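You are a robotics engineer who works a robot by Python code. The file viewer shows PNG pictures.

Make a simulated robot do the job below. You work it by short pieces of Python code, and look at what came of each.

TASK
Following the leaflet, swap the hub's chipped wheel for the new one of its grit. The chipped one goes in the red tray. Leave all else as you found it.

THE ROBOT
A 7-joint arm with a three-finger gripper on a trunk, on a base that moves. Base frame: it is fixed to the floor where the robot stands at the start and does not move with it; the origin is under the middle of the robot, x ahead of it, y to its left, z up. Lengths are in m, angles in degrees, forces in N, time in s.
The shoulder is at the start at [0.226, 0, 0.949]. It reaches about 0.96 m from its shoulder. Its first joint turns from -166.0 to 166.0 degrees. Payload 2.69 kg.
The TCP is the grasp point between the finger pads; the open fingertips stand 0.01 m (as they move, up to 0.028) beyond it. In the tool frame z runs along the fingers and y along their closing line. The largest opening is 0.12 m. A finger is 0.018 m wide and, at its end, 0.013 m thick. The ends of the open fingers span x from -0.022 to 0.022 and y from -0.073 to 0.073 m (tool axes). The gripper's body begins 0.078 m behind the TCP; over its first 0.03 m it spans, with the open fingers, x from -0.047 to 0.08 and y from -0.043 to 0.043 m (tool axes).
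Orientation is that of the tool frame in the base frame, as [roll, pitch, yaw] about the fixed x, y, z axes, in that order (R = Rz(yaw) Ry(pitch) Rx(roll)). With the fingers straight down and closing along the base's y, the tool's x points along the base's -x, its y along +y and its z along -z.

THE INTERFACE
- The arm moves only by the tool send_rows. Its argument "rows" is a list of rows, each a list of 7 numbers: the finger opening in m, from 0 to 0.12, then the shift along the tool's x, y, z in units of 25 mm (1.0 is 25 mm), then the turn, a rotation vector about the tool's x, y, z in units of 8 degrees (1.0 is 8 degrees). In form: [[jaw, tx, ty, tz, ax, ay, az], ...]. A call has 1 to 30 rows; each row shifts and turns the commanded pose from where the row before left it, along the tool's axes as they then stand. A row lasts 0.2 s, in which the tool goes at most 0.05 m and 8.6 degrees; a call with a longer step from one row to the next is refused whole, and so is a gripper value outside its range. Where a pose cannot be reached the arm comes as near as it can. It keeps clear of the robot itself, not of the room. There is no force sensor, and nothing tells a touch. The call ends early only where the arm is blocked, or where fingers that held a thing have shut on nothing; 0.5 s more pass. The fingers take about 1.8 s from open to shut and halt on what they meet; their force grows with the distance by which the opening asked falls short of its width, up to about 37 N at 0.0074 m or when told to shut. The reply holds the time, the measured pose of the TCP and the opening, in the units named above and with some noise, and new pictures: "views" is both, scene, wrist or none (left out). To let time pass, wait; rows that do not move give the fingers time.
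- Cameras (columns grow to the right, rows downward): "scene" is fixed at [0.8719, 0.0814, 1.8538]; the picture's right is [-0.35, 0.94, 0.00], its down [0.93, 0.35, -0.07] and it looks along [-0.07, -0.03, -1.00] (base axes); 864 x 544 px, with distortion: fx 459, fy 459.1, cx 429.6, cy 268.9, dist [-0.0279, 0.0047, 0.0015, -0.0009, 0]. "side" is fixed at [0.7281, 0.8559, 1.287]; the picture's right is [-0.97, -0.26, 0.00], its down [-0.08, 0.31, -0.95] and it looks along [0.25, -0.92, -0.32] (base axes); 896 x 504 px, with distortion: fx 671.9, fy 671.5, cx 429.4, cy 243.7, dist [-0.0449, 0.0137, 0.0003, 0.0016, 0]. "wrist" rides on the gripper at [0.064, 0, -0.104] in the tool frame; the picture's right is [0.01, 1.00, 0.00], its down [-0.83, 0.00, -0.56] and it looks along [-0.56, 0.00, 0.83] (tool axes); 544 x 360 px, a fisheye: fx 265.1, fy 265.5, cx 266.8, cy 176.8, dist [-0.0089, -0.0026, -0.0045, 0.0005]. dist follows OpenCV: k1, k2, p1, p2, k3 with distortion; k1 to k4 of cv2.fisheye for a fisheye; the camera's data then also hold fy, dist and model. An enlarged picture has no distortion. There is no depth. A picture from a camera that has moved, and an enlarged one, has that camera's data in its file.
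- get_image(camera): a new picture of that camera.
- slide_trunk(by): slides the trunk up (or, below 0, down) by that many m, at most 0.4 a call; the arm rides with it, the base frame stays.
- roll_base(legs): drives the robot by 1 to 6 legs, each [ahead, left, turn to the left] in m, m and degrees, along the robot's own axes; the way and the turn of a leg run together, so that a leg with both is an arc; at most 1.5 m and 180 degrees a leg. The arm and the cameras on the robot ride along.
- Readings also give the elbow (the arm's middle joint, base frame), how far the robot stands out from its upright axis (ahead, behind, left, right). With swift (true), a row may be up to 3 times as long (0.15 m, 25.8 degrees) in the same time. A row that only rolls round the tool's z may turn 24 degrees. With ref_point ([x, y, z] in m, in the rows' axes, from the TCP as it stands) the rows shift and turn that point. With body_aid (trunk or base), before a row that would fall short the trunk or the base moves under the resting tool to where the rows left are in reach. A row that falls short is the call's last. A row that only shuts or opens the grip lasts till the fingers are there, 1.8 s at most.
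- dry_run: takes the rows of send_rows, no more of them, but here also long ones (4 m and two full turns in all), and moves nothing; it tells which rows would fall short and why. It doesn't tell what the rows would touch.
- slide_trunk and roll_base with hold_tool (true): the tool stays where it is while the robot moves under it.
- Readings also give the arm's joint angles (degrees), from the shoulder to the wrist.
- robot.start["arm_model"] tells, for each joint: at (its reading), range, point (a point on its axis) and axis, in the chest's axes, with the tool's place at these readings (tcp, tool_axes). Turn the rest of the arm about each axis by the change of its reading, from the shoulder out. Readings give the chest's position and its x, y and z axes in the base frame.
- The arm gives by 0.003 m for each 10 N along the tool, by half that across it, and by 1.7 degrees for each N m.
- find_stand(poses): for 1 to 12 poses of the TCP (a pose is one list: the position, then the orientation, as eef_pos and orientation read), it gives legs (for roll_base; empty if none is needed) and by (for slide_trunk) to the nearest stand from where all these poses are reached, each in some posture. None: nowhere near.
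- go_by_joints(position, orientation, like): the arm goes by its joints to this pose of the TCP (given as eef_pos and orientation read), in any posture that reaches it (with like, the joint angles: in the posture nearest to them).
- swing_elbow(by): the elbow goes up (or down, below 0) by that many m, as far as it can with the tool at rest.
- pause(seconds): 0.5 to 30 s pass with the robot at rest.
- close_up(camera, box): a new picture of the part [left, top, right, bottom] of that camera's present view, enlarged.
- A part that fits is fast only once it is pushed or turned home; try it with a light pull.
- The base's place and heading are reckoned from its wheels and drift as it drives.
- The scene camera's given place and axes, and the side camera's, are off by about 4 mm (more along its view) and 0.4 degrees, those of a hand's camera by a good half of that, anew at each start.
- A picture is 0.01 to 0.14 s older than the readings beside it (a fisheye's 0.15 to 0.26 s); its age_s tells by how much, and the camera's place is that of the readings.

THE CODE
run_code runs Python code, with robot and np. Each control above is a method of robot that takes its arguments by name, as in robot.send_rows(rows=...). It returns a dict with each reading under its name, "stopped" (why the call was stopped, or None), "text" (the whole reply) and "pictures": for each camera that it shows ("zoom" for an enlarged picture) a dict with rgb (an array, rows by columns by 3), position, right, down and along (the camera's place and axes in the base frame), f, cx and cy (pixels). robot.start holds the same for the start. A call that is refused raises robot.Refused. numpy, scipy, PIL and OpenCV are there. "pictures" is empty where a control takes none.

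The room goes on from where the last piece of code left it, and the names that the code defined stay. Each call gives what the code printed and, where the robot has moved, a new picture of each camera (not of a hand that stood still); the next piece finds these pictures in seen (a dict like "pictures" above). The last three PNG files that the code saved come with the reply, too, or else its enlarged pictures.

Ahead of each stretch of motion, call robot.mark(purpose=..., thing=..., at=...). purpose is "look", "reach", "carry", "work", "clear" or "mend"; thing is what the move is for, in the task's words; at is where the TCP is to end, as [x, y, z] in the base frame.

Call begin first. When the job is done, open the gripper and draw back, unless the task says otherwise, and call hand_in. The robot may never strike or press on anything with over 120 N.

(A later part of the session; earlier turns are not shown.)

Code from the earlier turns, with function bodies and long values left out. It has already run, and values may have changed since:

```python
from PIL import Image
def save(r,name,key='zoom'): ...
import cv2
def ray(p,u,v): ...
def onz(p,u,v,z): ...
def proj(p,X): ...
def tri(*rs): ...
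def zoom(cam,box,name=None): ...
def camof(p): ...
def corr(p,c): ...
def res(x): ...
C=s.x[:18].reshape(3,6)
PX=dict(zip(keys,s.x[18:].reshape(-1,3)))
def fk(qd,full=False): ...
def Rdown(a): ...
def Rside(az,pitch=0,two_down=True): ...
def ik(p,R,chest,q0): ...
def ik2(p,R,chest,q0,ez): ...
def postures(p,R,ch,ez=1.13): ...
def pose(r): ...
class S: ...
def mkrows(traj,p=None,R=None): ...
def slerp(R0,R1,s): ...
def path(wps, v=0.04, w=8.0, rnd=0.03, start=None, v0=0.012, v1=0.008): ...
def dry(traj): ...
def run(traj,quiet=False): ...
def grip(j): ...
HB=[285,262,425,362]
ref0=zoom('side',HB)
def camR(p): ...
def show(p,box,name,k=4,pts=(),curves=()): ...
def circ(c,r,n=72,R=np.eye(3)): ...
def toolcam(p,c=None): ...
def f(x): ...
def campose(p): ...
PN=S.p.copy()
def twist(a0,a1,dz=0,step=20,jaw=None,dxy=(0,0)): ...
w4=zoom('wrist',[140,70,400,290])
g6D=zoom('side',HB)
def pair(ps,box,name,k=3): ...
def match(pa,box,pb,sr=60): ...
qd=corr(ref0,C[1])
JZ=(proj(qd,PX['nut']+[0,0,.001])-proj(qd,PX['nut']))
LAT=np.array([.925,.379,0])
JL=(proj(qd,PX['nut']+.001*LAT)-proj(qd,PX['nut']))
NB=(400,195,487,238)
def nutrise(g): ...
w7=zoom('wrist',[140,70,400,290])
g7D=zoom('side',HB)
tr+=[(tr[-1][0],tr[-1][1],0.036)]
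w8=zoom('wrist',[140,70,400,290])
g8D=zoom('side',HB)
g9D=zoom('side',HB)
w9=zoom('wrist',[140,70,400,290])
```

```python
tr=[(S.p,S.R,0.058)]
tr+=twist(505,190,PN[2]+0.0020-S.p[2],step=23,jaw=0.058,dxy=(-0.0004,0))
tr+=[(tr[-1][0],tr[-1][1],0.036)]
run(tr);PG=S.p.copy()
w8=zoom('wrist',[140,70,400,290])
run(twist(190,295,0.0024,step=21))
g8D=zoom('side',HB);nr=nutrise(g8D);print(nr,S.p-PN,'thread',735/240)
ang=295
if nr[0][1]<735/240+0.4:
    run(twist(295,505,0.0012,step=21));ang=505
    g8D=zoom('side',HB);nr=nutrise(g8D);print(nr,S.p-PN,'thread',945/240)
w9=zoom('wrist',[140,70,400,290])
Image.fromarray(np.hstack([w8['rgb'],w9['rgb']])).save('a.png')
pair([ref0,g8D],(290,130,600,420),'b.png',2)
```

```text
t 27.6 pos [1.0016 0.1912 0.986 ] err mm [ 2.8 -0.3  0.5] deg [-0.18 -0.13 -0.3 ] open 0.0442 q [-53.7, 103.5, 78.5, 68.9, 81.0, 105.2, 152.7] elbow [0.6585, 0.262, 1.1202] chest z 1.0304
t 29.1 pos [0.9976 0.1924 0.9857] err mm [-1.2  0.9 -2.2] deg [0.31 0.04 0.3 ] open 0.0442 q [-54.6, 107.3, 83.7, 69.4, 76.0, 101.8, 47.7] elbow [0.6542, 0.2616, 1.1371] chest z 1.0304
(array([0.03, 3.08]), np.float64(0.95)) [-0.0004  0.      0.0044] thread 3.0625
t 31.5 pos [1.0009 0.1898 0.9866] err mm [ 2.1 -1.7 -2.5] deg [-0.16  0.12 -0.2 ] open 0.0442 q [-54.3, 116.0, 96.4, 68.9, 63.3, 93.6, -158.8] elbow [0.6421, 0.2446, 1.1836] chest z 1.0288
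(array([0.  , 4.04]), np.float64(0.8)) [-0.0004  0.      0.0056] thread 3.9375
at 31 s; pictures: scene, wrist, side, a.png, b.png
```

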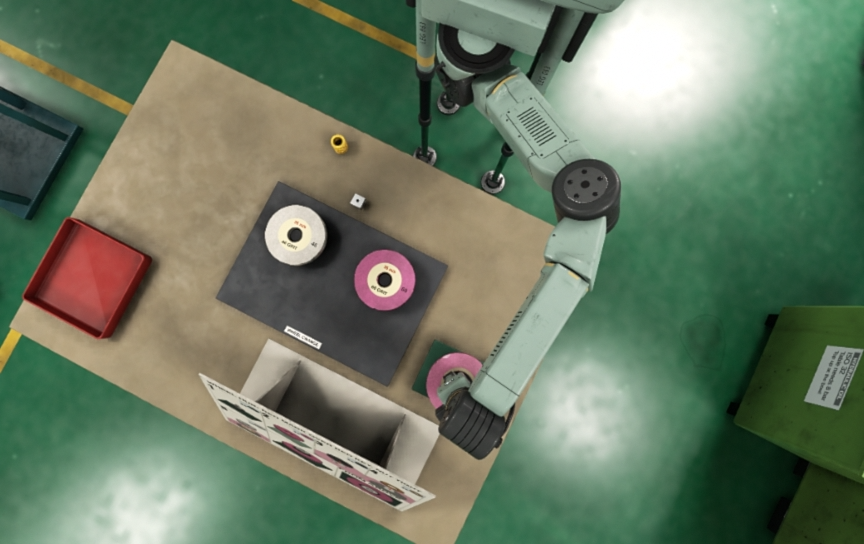

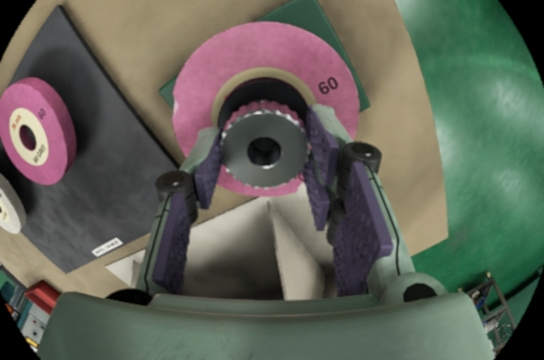

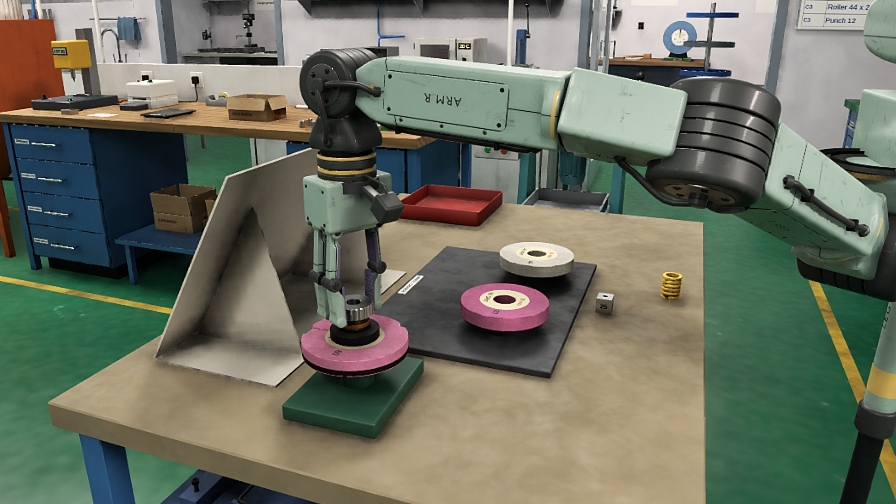

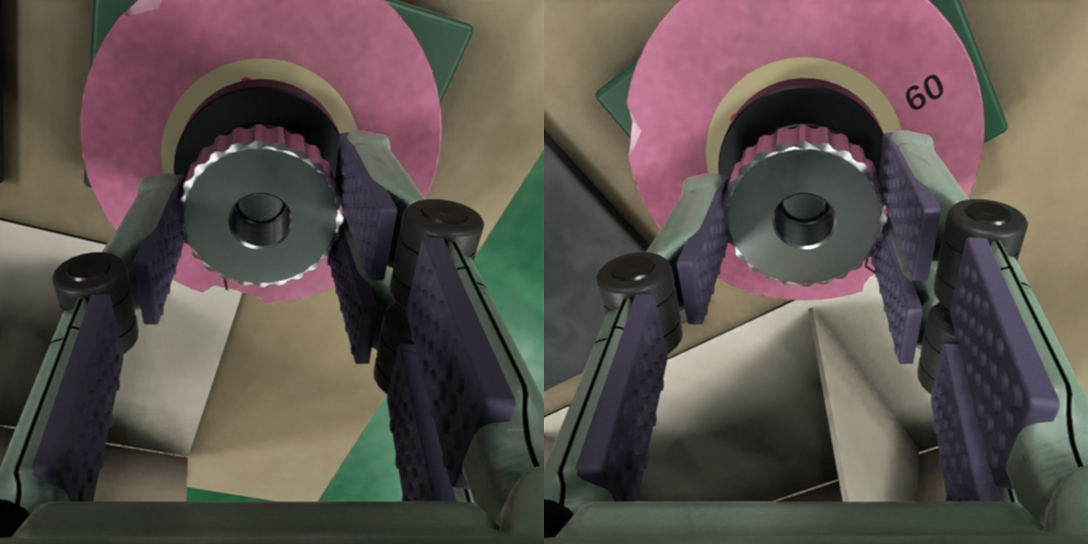

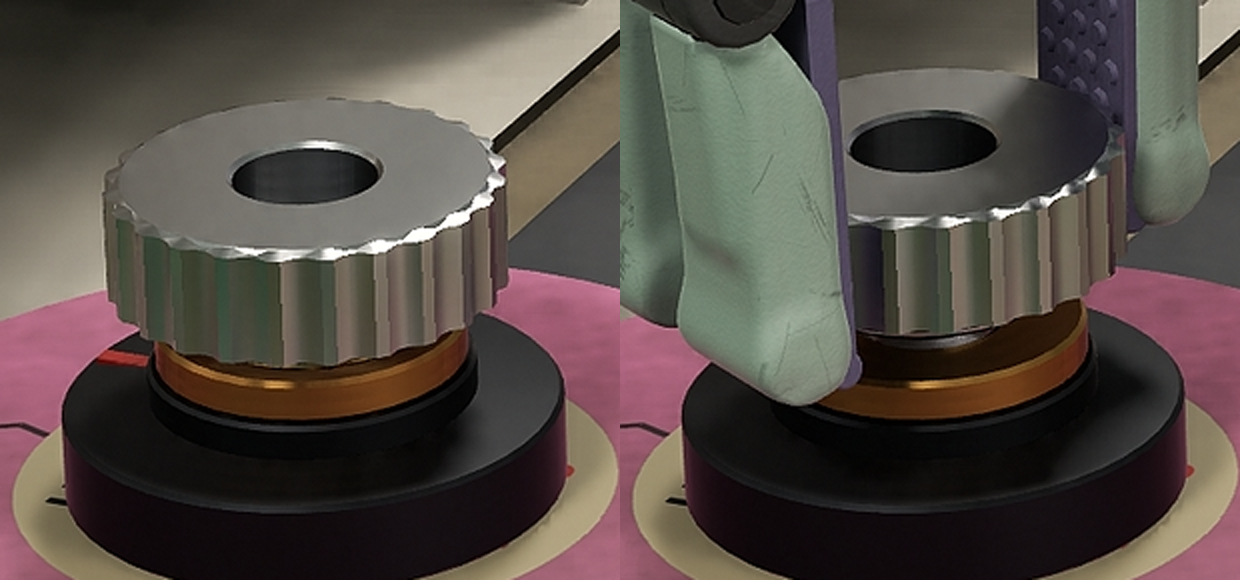

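```python
tr=[(S.p,S.R,0.058)]
tr+=twist(505,190,PN[2]+0.0033-S.p[2],step=23,jaw=0.058)
tr+=[(tr[-1][0],tr[-1][1],0.036)]
run(tr);PG=S.p.copy()
w8=zoom('wrist',[140,70,400,290])
run(twist(190,295,0.0027,step=21))
g8D=zoom('side',HB);nr=nutrise(g8D);print(nr,S.p-PN,'thread',1050/240)
ang=295
if abs(nr[0][1]-1050/240)<0.3:
    run(twist(295,475,0.001,step=21));ang=475
    g8D=zoom('side',HB);nr=nutrise(g8D);print(nr,S.p-PN,'thread',1230/240)
w9=zoom('wrist',[140,70,400,290])
Image.fromarray(np.hstack([w8['rgb'],w9['rgb']])).save('a.png')
pair([ref0,g8D],(290,130,600,420),'b.png',2)
```

```text
t 36.0 pos [1.0004 0.1892 0.9858] err mm [ 1.6 -2.3 -1. ] deg [-0.2  -0.03 -0.3 ] open 0.0451 q [-53.8, 103.7, 78.8, 69.1, 80.8, 105.1, 152.6] elbow [0.6604, 0.2619, 1.1216] chest z 1.0304
t 37.4 pos [0.9983 0.1923 0.9866] err mm [-0.5  0.8 -2.9] deg [0.18 0.08 0.2 ] open 0.0451 q [-54.5, 107.5, 84.0, 69.4, 75.7, 101.6, 47.9] elbow [0.6542, 0.2622, 1.1397] chest z 1.0303
(array([0.03, 4.43]), np.float64(0.93)) [-0.0004  0.      0.006 ] thread 4.375
t 39.7 pos [0.9993 0.1894 0.9871] err mm [ 0.5 -2.1 -3.4] deg [-0.27  0.1  -0.  ] open 0.0451 q [-54.6, 113.7, 93.0, 69.2, 66.5, 95.7, -129.9] elbow [0.6467, 0.2514, 1.1718] chest z 1.03
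(array([0.02, 5.17]), np.float64(0.93)) [-0.0004  0.      0.007 ] thread 5.125
at 40 s; pictures: scene, wrist, side, a.png, b.png
```

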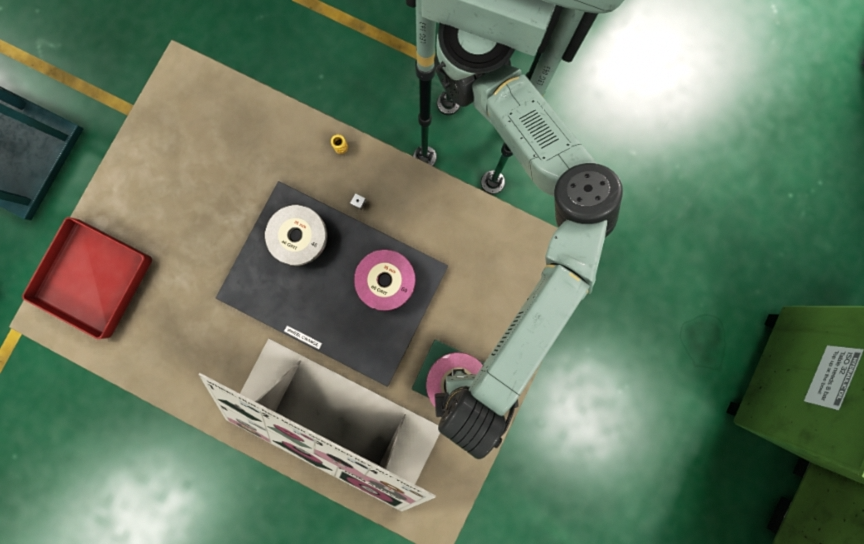

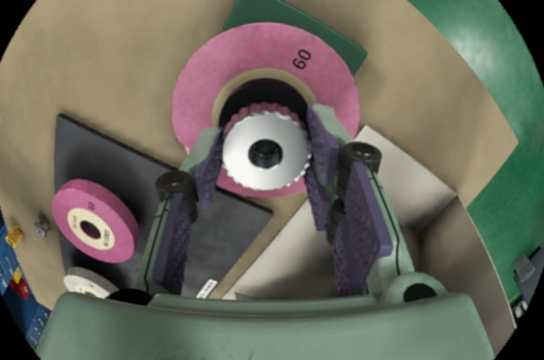

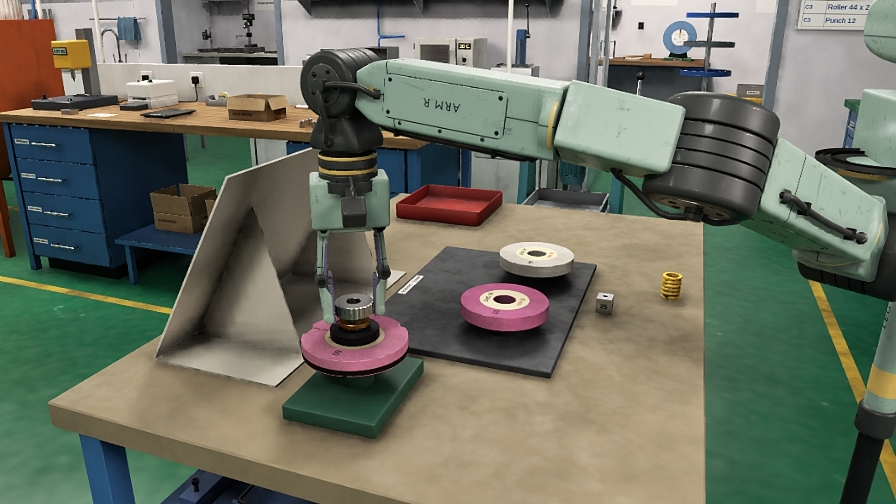

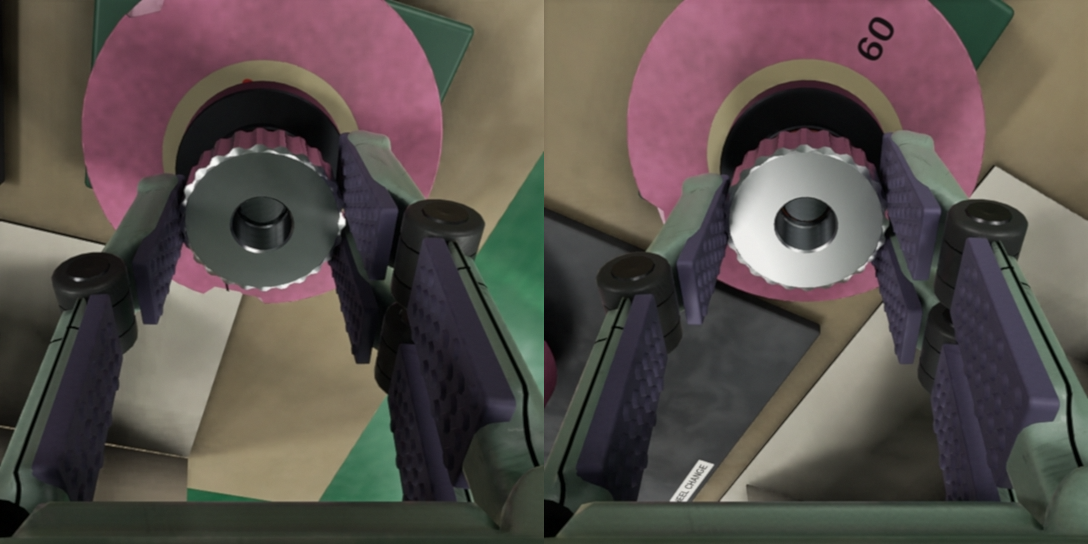

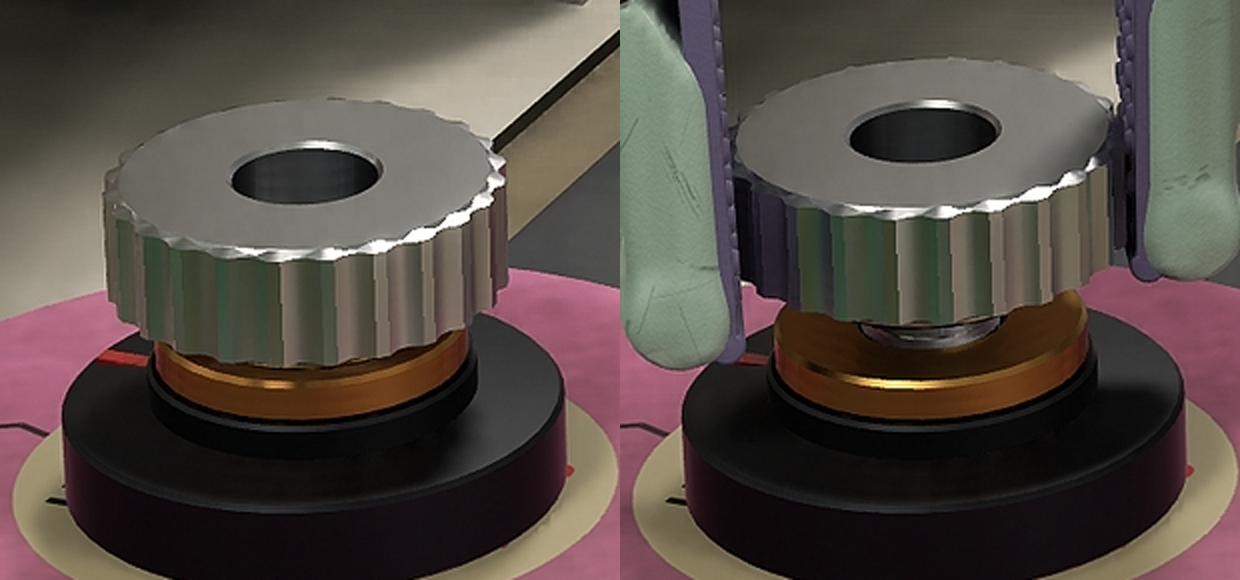

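```python
run(twist(475,508,0.0002,step=21));tot=1263
g8D=zoom('side',HB);nr=nutrise(g8D);print(nr,S.p-PN,'thread',tot/240);ang=508
if abs(nr[0][1]-tot/240)<0.35:
    tr=[(S.p,S.R,0.058)]
    tr+=twist(508,190,PN[2]+0.0052-S.p[2],step=23,jaw=0.058)
    tr+=[(tr[-1][0],tr[-1][1],0.036)]
    run(tr);PG=S.p.copy()
    w8=zoom('wrist',[140,70,400,290])
    run(twist(190,295,0.0027,step=21));tot+=105;ang=295
    g8D=zoom('side',HB);nr=nutrise(g8D);print(nr,S.p-PN,'thread',tot/240)
    if abs(nr[0][1]-tot/240)<0.3:
        run(twist(295,475,0.001,step=21));ang=475;tot+=180
        g8D=zoom('side',HB);nr=nutrise(g8D);print(nr,S.p-PN,'thread',tot/240)
w9=zoom('wrist',[140,70,400,290])
Image.fromarray(np.hstack([w8['rgb'],w9['rgb']])).save('a.png')
pair([ref0,g8D],(290,110,600,420),'b.png',2)
```

```text
t 40.4 pos [1.0002 0.1907 0.9876] err mm [ 1.4 -0.8 -3.1] deg [-0.05 -0.08 -0.  ] open 0.0451 q [-54.4, 116.1, 96.4, 69.1, 63.2, 93.5, -161.9] elbow [0.6433, 0.2451, 1.1842] chest z 1.03
(array([-0.11,  5.39]), np.float64(0.73)) [-0.0004  0.      0.0072] thread 5.2625
t 45.6 pos [1.0002 0.1911 0.9871] err mm [ 1.4 -0.4 -1.6] deg [-0.12  0.08  0.1 ] open 0.0449 q [-53.5, 103.7, 78.4, 68.5, 80.9, 105.7, 152.4] elbow [0.6609, 0.2604, 1.1228] chest z 1.0301
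t 47.2 pos [0.9997 0.1922 0.9872] err mm [ 0.9  0.7 -4.2] deg [-0.14 -0.18  0.5 ] open 0.0449 q [-54.6, 107.3, 83.4, 69.2, 75.8, 101.9, 47.6] elbow [0.6523, 0.2605, 1.1413] chest z 1.0301
(array([0.03, 5.77]), np.float64(0.95)) [-0.0004  0.      0.0079] thread 5.7
t 49.5 pos [0.999  0.1901 0.9909] err mm [ 0.2 -1.4 -1.5] deg [-0.04  0.09  0.1 ] open 0.0449 q [-54.2, 114.2, 93.1, 68.5, 66.3, 96.1, -129.9] elbow [0.6478, 0.2496, 1.1727] chest z 1.0291
(array([0.46, 8.12]), np.float64(0.94)) [-0.0004  0.      0.0089] thread 6.45
at 49 s; pictures: scene, wrist, side, a.png, b.png
```

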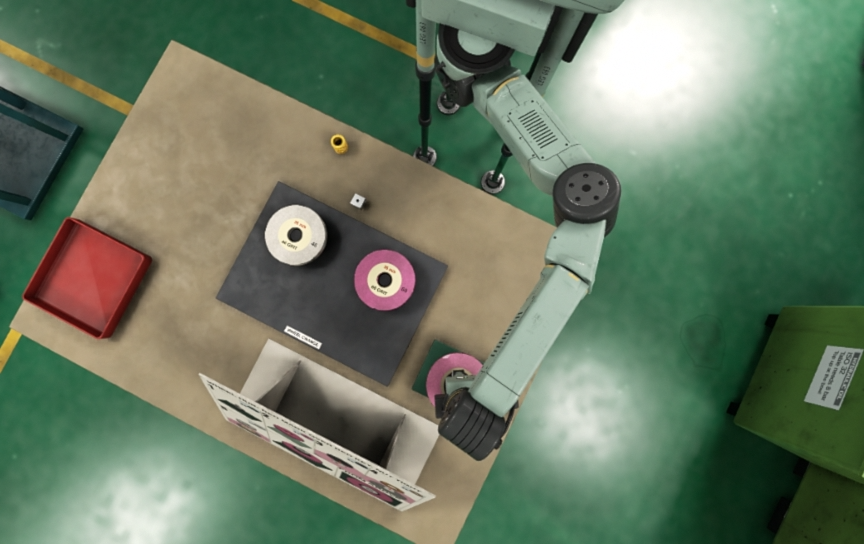

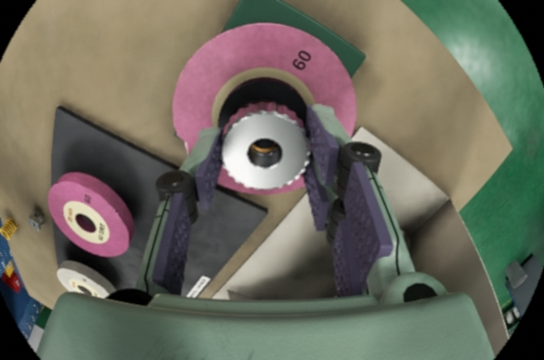

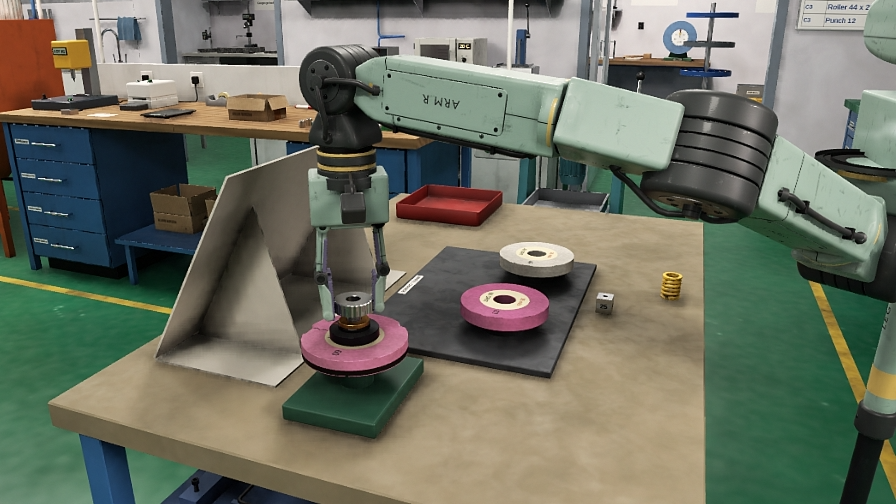

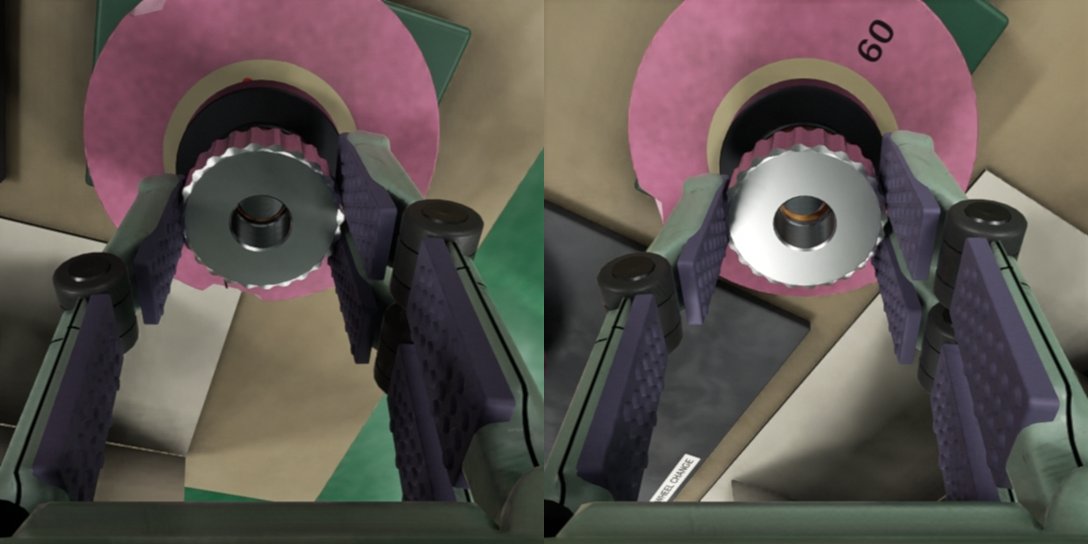

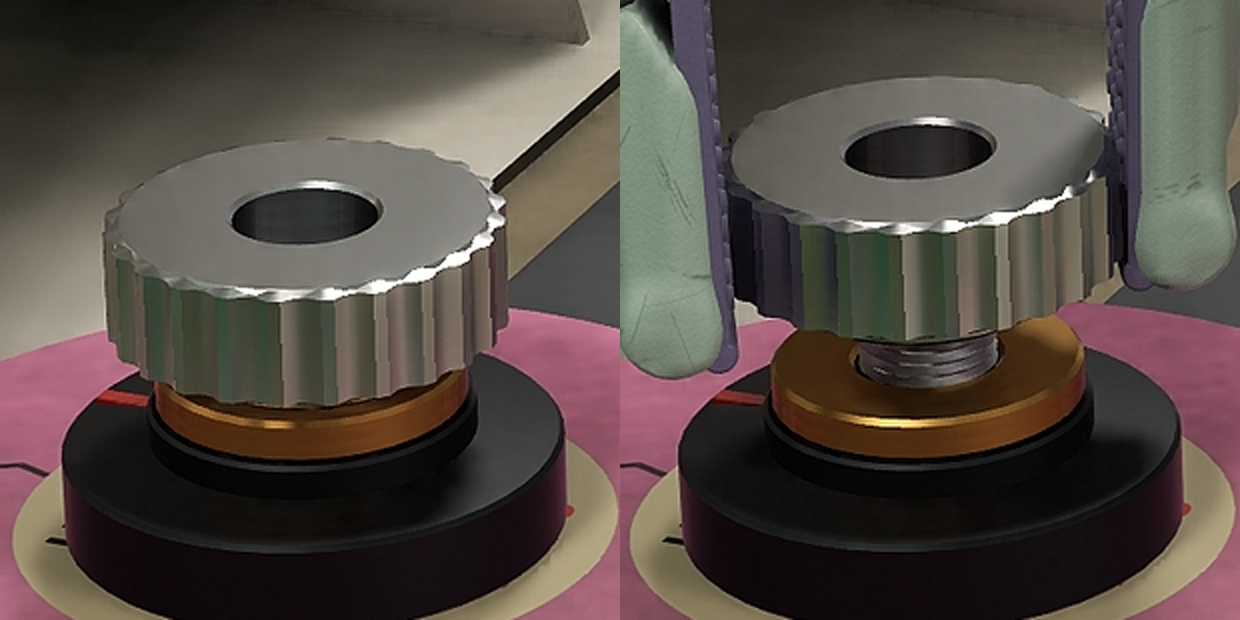

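```python
NUT_OFF=(S.p.copy(),475,w9,g8D)
P_NUT=np.array([0.985,-0.125,0.8870])
robot.mark(purpose='carry',thing="the hub's nut",at=P_NUT.tolist())
tr=path([(S.p+[0,0,.028],),([0.993,0.02,1.0],),(P_NUT+[0,0,.055],),(P_NUT+[0,0,.004],)],rnd=[.014,.06,.03])
d=dry(tr);print(d)
if d.startswith('every'): run(tr)
wA=zoom('wrist',[140,70,400,290],'a.png')
def boxat(cam,X,w,h):
    p=seen[cam] if cam in seen else robot.start['pictures'][cam]
    u,v=proj(corr(robot.start['pictures'][cam],C[0 if cam=='scene' else 1]),X);return [u-w/2,v-h/2,u+w/2,v+h/2]
NBX=boxat('side',[0.985,-0.125,0.868],150,85)
gA=zoom('side',NBX)
qd=corr(gA,C[1]);pc=campose(wA)[0];print(pc)
show(gA,(250,100,650,400),'b.png',3,curves=[proj(qd,circ([0.9865,-0.127,z],.023)) for z in (0.8538,0.8755)])
hS2=zoom('scene',[415,350,505,420]);ref1=zoom('side',HB,'c.png')
```

```text
every row is in reach
t 52.7 pos [ 0.9885 -0.1264  0.8902] err mm [ 3.5 -1.4 -0.8] deg [-0.   0.   0.2] open 0.0449 q [-29.3, 108.4, 96.2, 83.8, 71.0, 86.0, -167.8] elbow [0.7428, 0.1404, 1.1383] chest z 1.0285
[ 0.988  -0.126   0.8921]
at 53 s; pictures: scene, wrist, side, a.png, b.png, c.png
```

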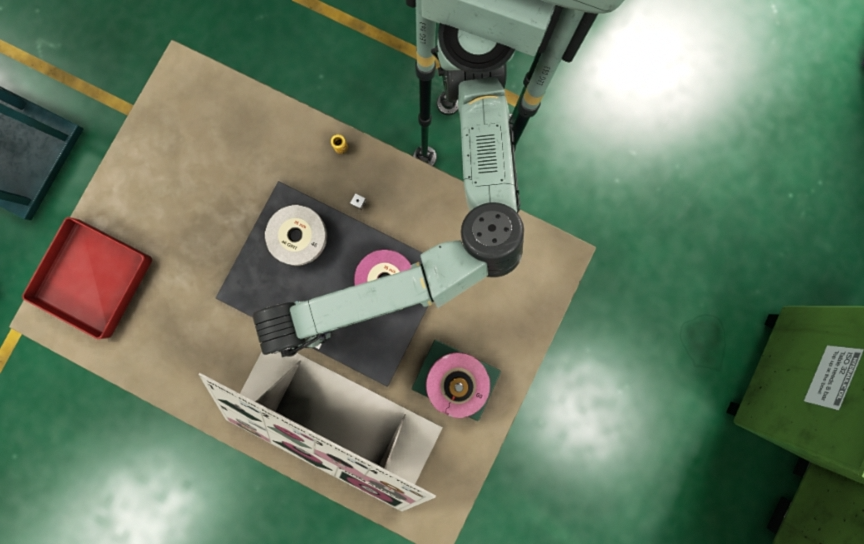

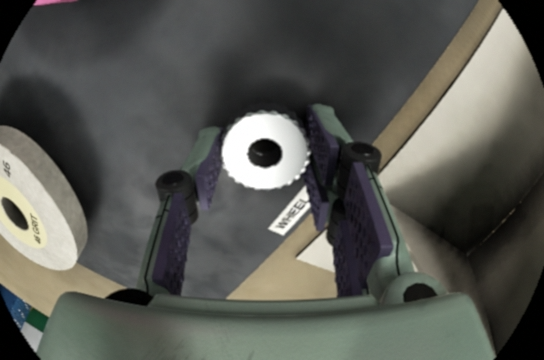

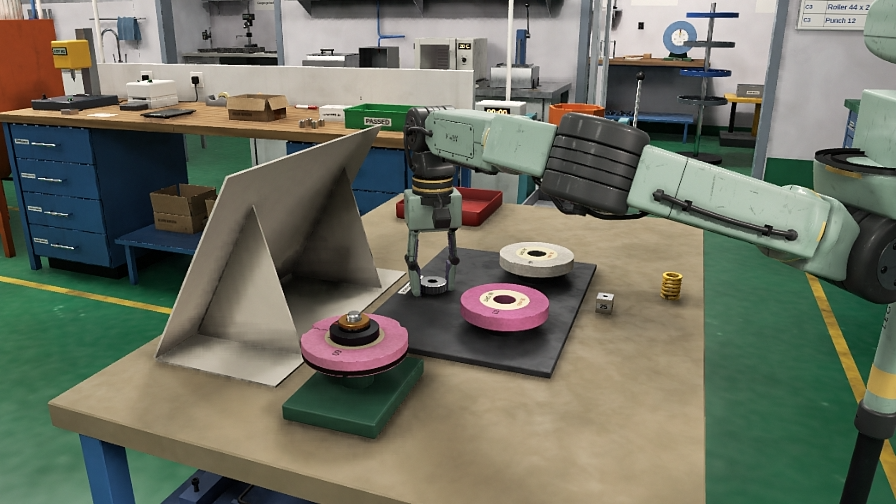

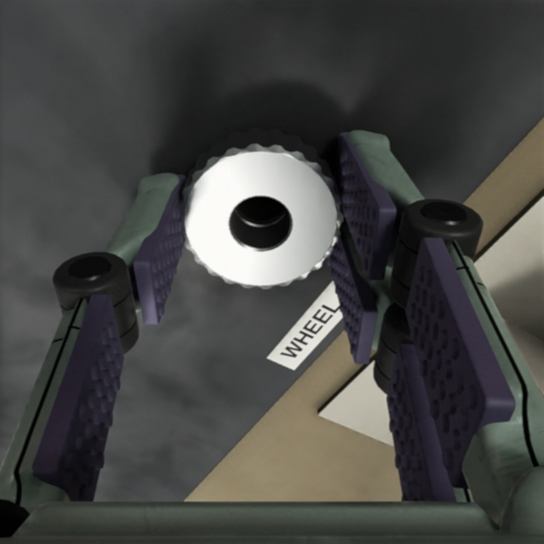

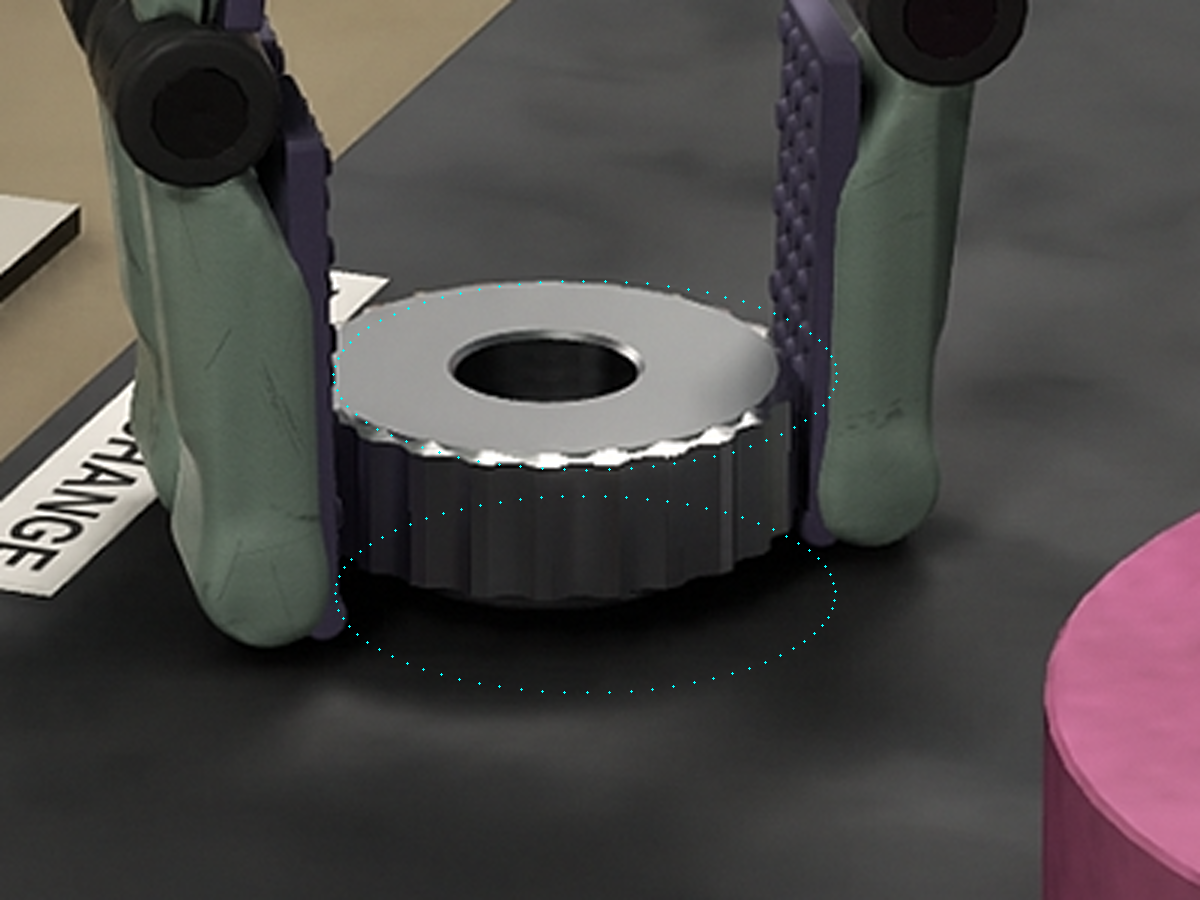

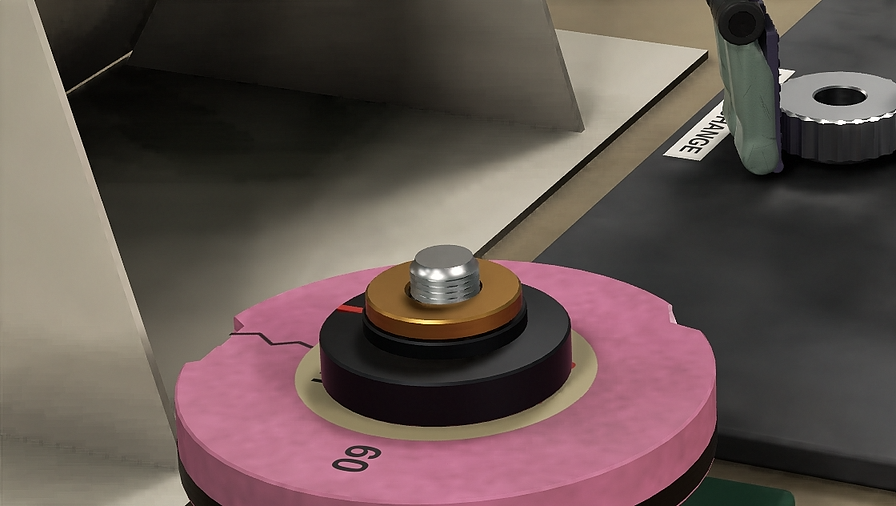

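```python
run(path([(P_NUT+[0,0,-.0008],)],v=0.003))
gB=zoom('side',NBX);qd=corr(gB,C[1])
print(match(gA,(390,203,475,240),gB),proj(qd,[.99,-.127,.8745])-proj(qd,[.99,-.127,.8755]))
wB=zoom('wrist',[140,70,400,290]);print(campose(wB)[0])
q=corr(ref1,C[1]);c=np.array([1.0012,0.1893])
lv=[(.9505,.018),(.9455,.018),(.9595,.0068),(.941,.029),(.929,.029)]
show(ref1,(290,220,600,450),'a.png',5,curves=[proj(q,circ([*c,z],r)) for z,r in lv])
q=corr(hS2,C[0])
show(hS2,(270,130,570,430),'b.png',4,curves=[proj(q,circ([*c,z],r)) for z,r in lv])
pair([gA,gB],(280,150,600,360),'c.png',2)
```

```text
t 53.4 pos [ 0.9881 -0.1266  0.8902] err mm [ 3.1 -1.6  4. ] deg [-0.27 -0.13  0.2 ] open 0.0449 q [-29.5, 108.3, 96.2, 84.1, 71.1, 85.7, -167.9] elbow [0.7418, 0.1434, 1.1413] chest z 1.0288
[3.1663 3.3722 0.9821] [0.0065 3.3788]
[ 0.9872 -0.1271  0.8899]
at 53 s; pictures: scene, wrist, side, a.png, b.png, c.png
```

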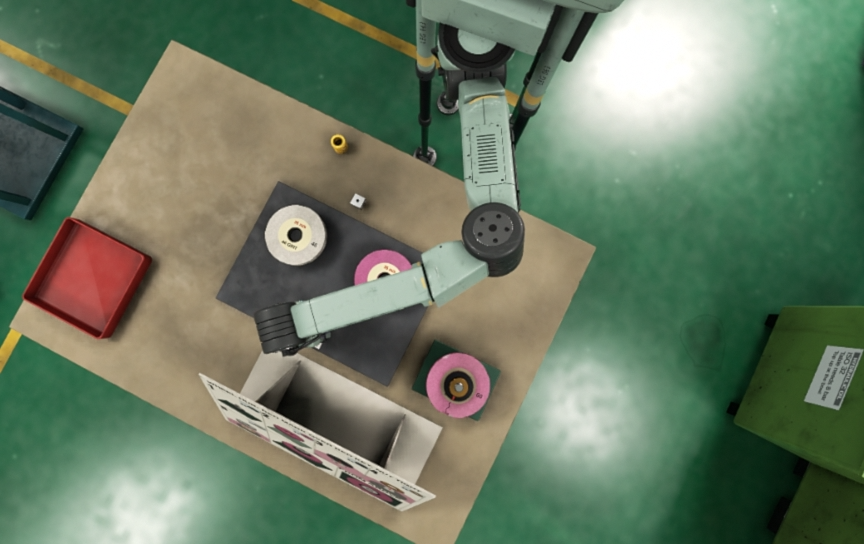

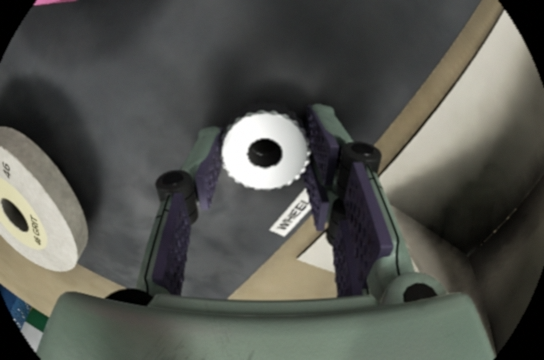

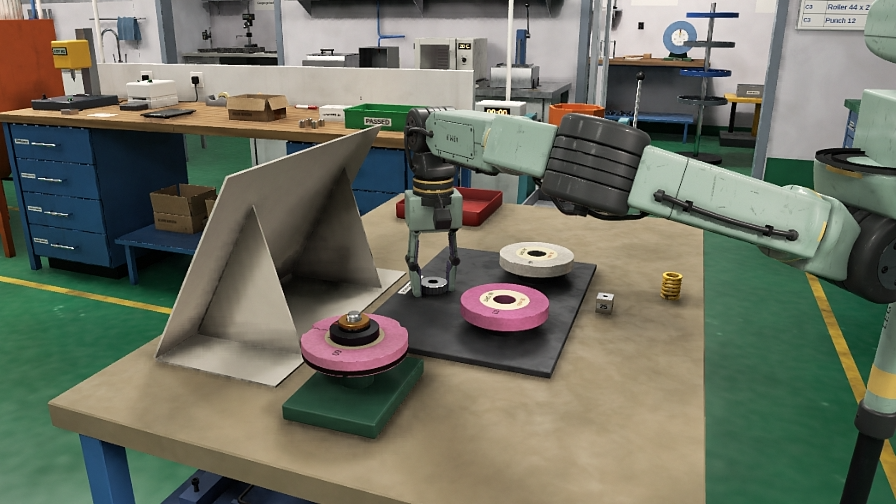

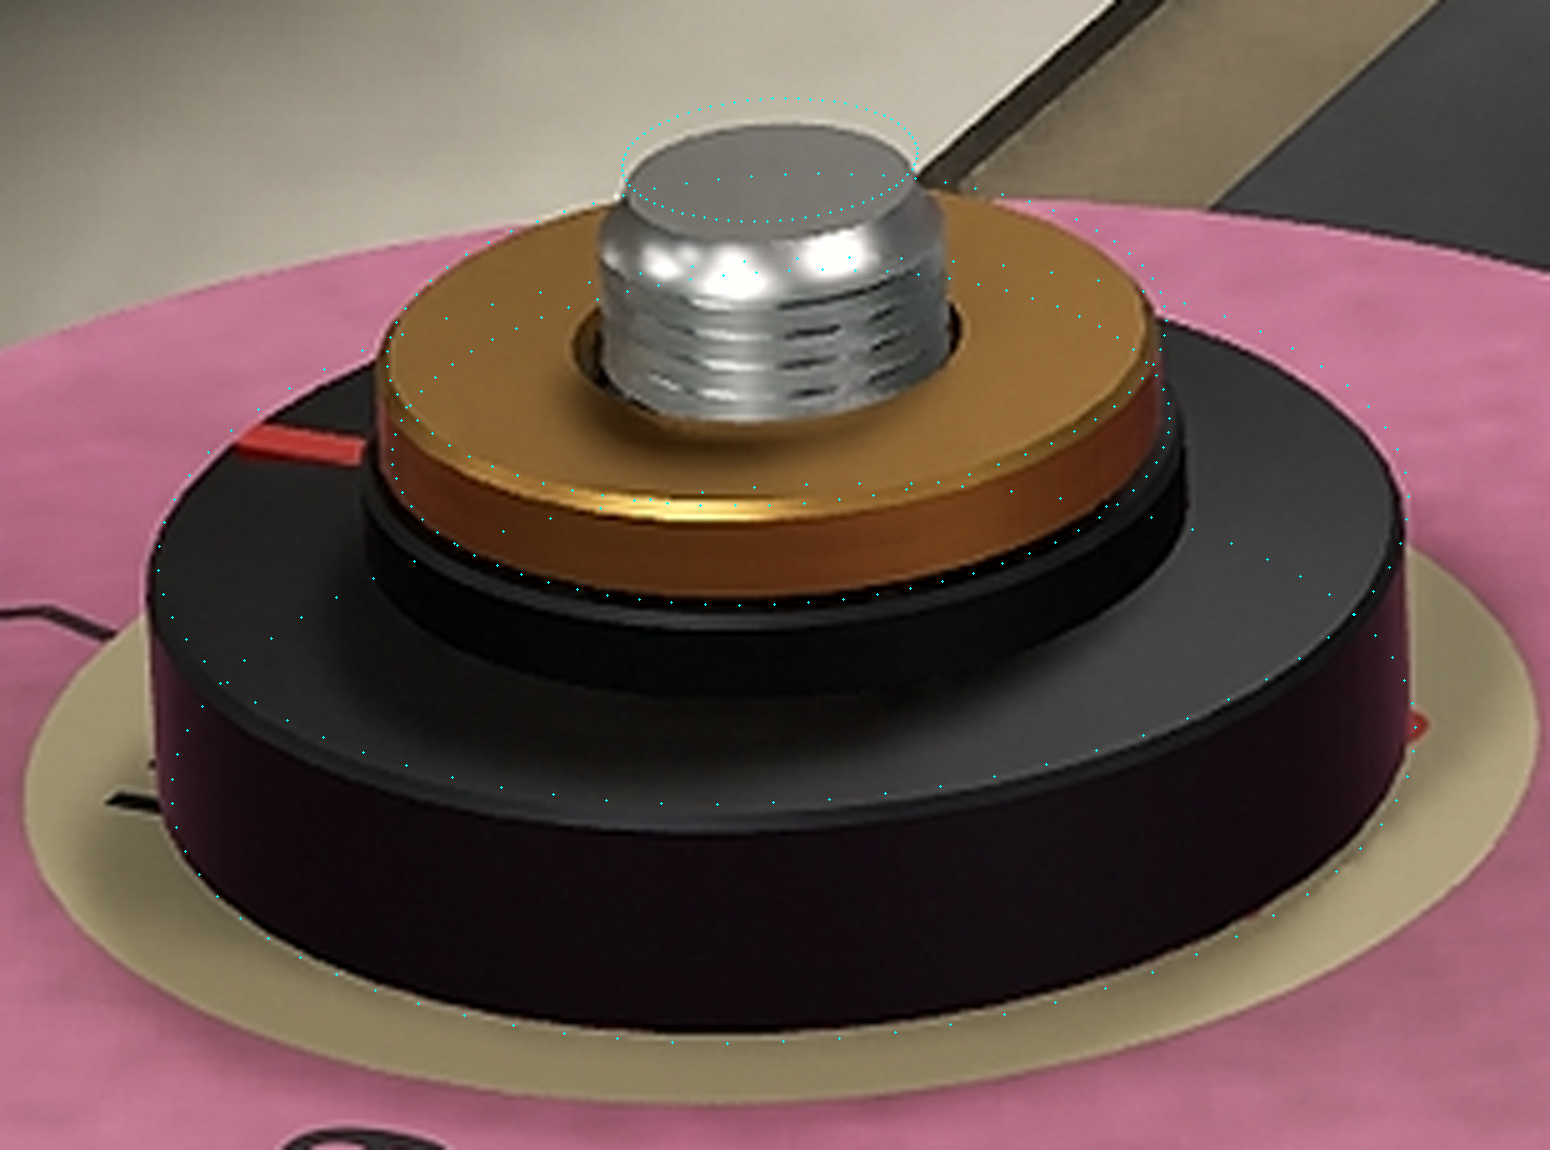

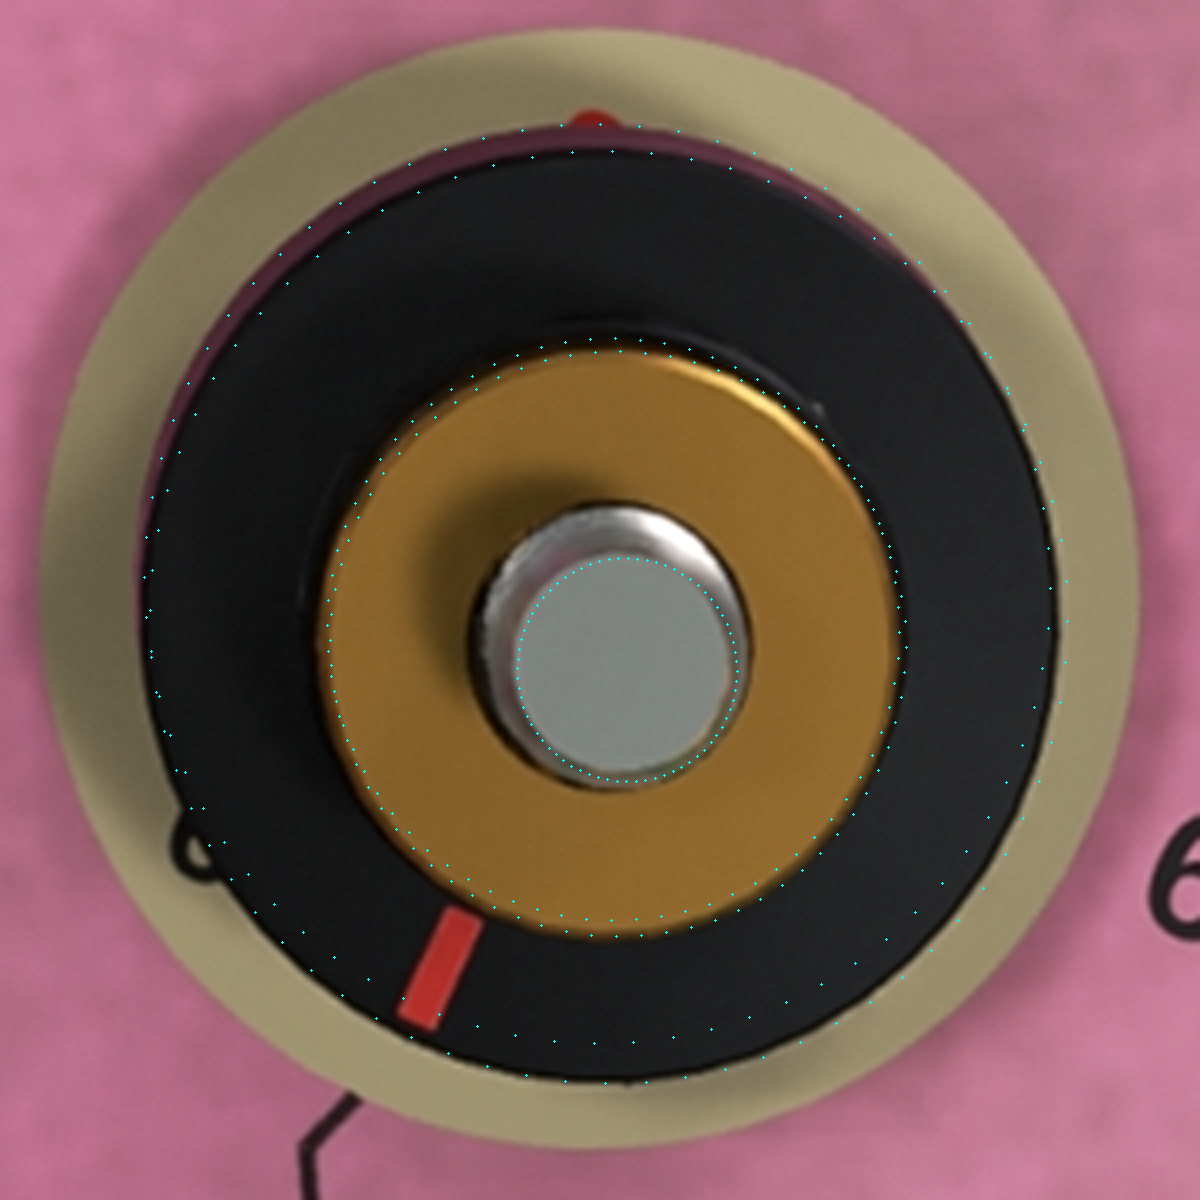

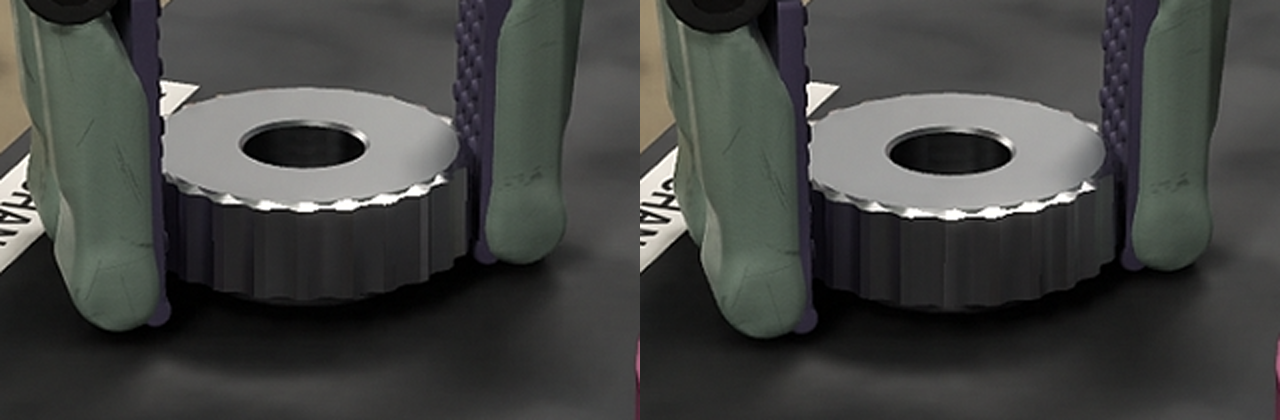

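```python
P_NUT=np.array([0.985,-0.125,0.8893])
robot.mark(purpose='clear',thing="the hub's nut",at=(P_NUT+[0,0,.04]).tolist())
run([(P_NUT,S.R,S.jaw),(P_NUT,S.R,0.06)])
wNut=zoom('wrist',[140,70,400,290])
HC=np.array([0.9988,0.1913])
robot.mark(purpose='reach',thing="the hub's washer",at=[*HC.tolist(),0.9735])
tr=path([(S.p+[0,0,.05],),([0.994,0.05,1.005],),([*HC,1.015],Rdown(472),0.054),([*HC,0.9745],None,0.05)],rnd=[.03,.06,.02],v1=0.004)
run(tr)
wC=zoom('wrist',[140,70,400,290]);gC=zoom('side',HB);print(campose(wC)[0])
q=toolcam(wC)
show(wC,(120,100,400,320),'a.png',4,curves=[proj(q,circ([0,0,.0245],.018)),proj(q,circ([0,0,.016],.0068))])
qd=corr(gC,C[1]);Rw=Rdown(472)
pts=[proj(qd,np.array([1.0014,0.1891,0.9745])+Rw@[x,y,.027]) for x,y in [(.022,.025),(-.022,.025),(.009,-.025),(-.009,-.025)]]
show(gC,(270,180,620,450),'b.png',4,pts=pts)
```

```text
t 54.3 pos [ 0.9869 -0.1251  0.888 ] err mm [ 1.9 -0.1 -1.3] deg [0.18 0.08 0.1 ] open 0.0601 q [-29.3, 108.4, 96.4, 84.0, 71.1, 86.0, -167.9] elbow [0.743, 0.1411, 1.1382] chest z 1.0285
t 57.7 pos [1.0002 0.1895 0.973 ] err mm [ 1.4 -1.8 -1.5] deg [ 0.22 -0.02  0.2 ] open 0.0496 q [-55.0, 110.5, 90.1, 70.6, 70.8, 96.5, -128.6] elbow [0.6427, 0.2615, 1.1552] chest z 1.0294
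[1.0001 0.1894 0.9728]
at 58 s; pictures: scene, wrist, side, a.png, b.png
```

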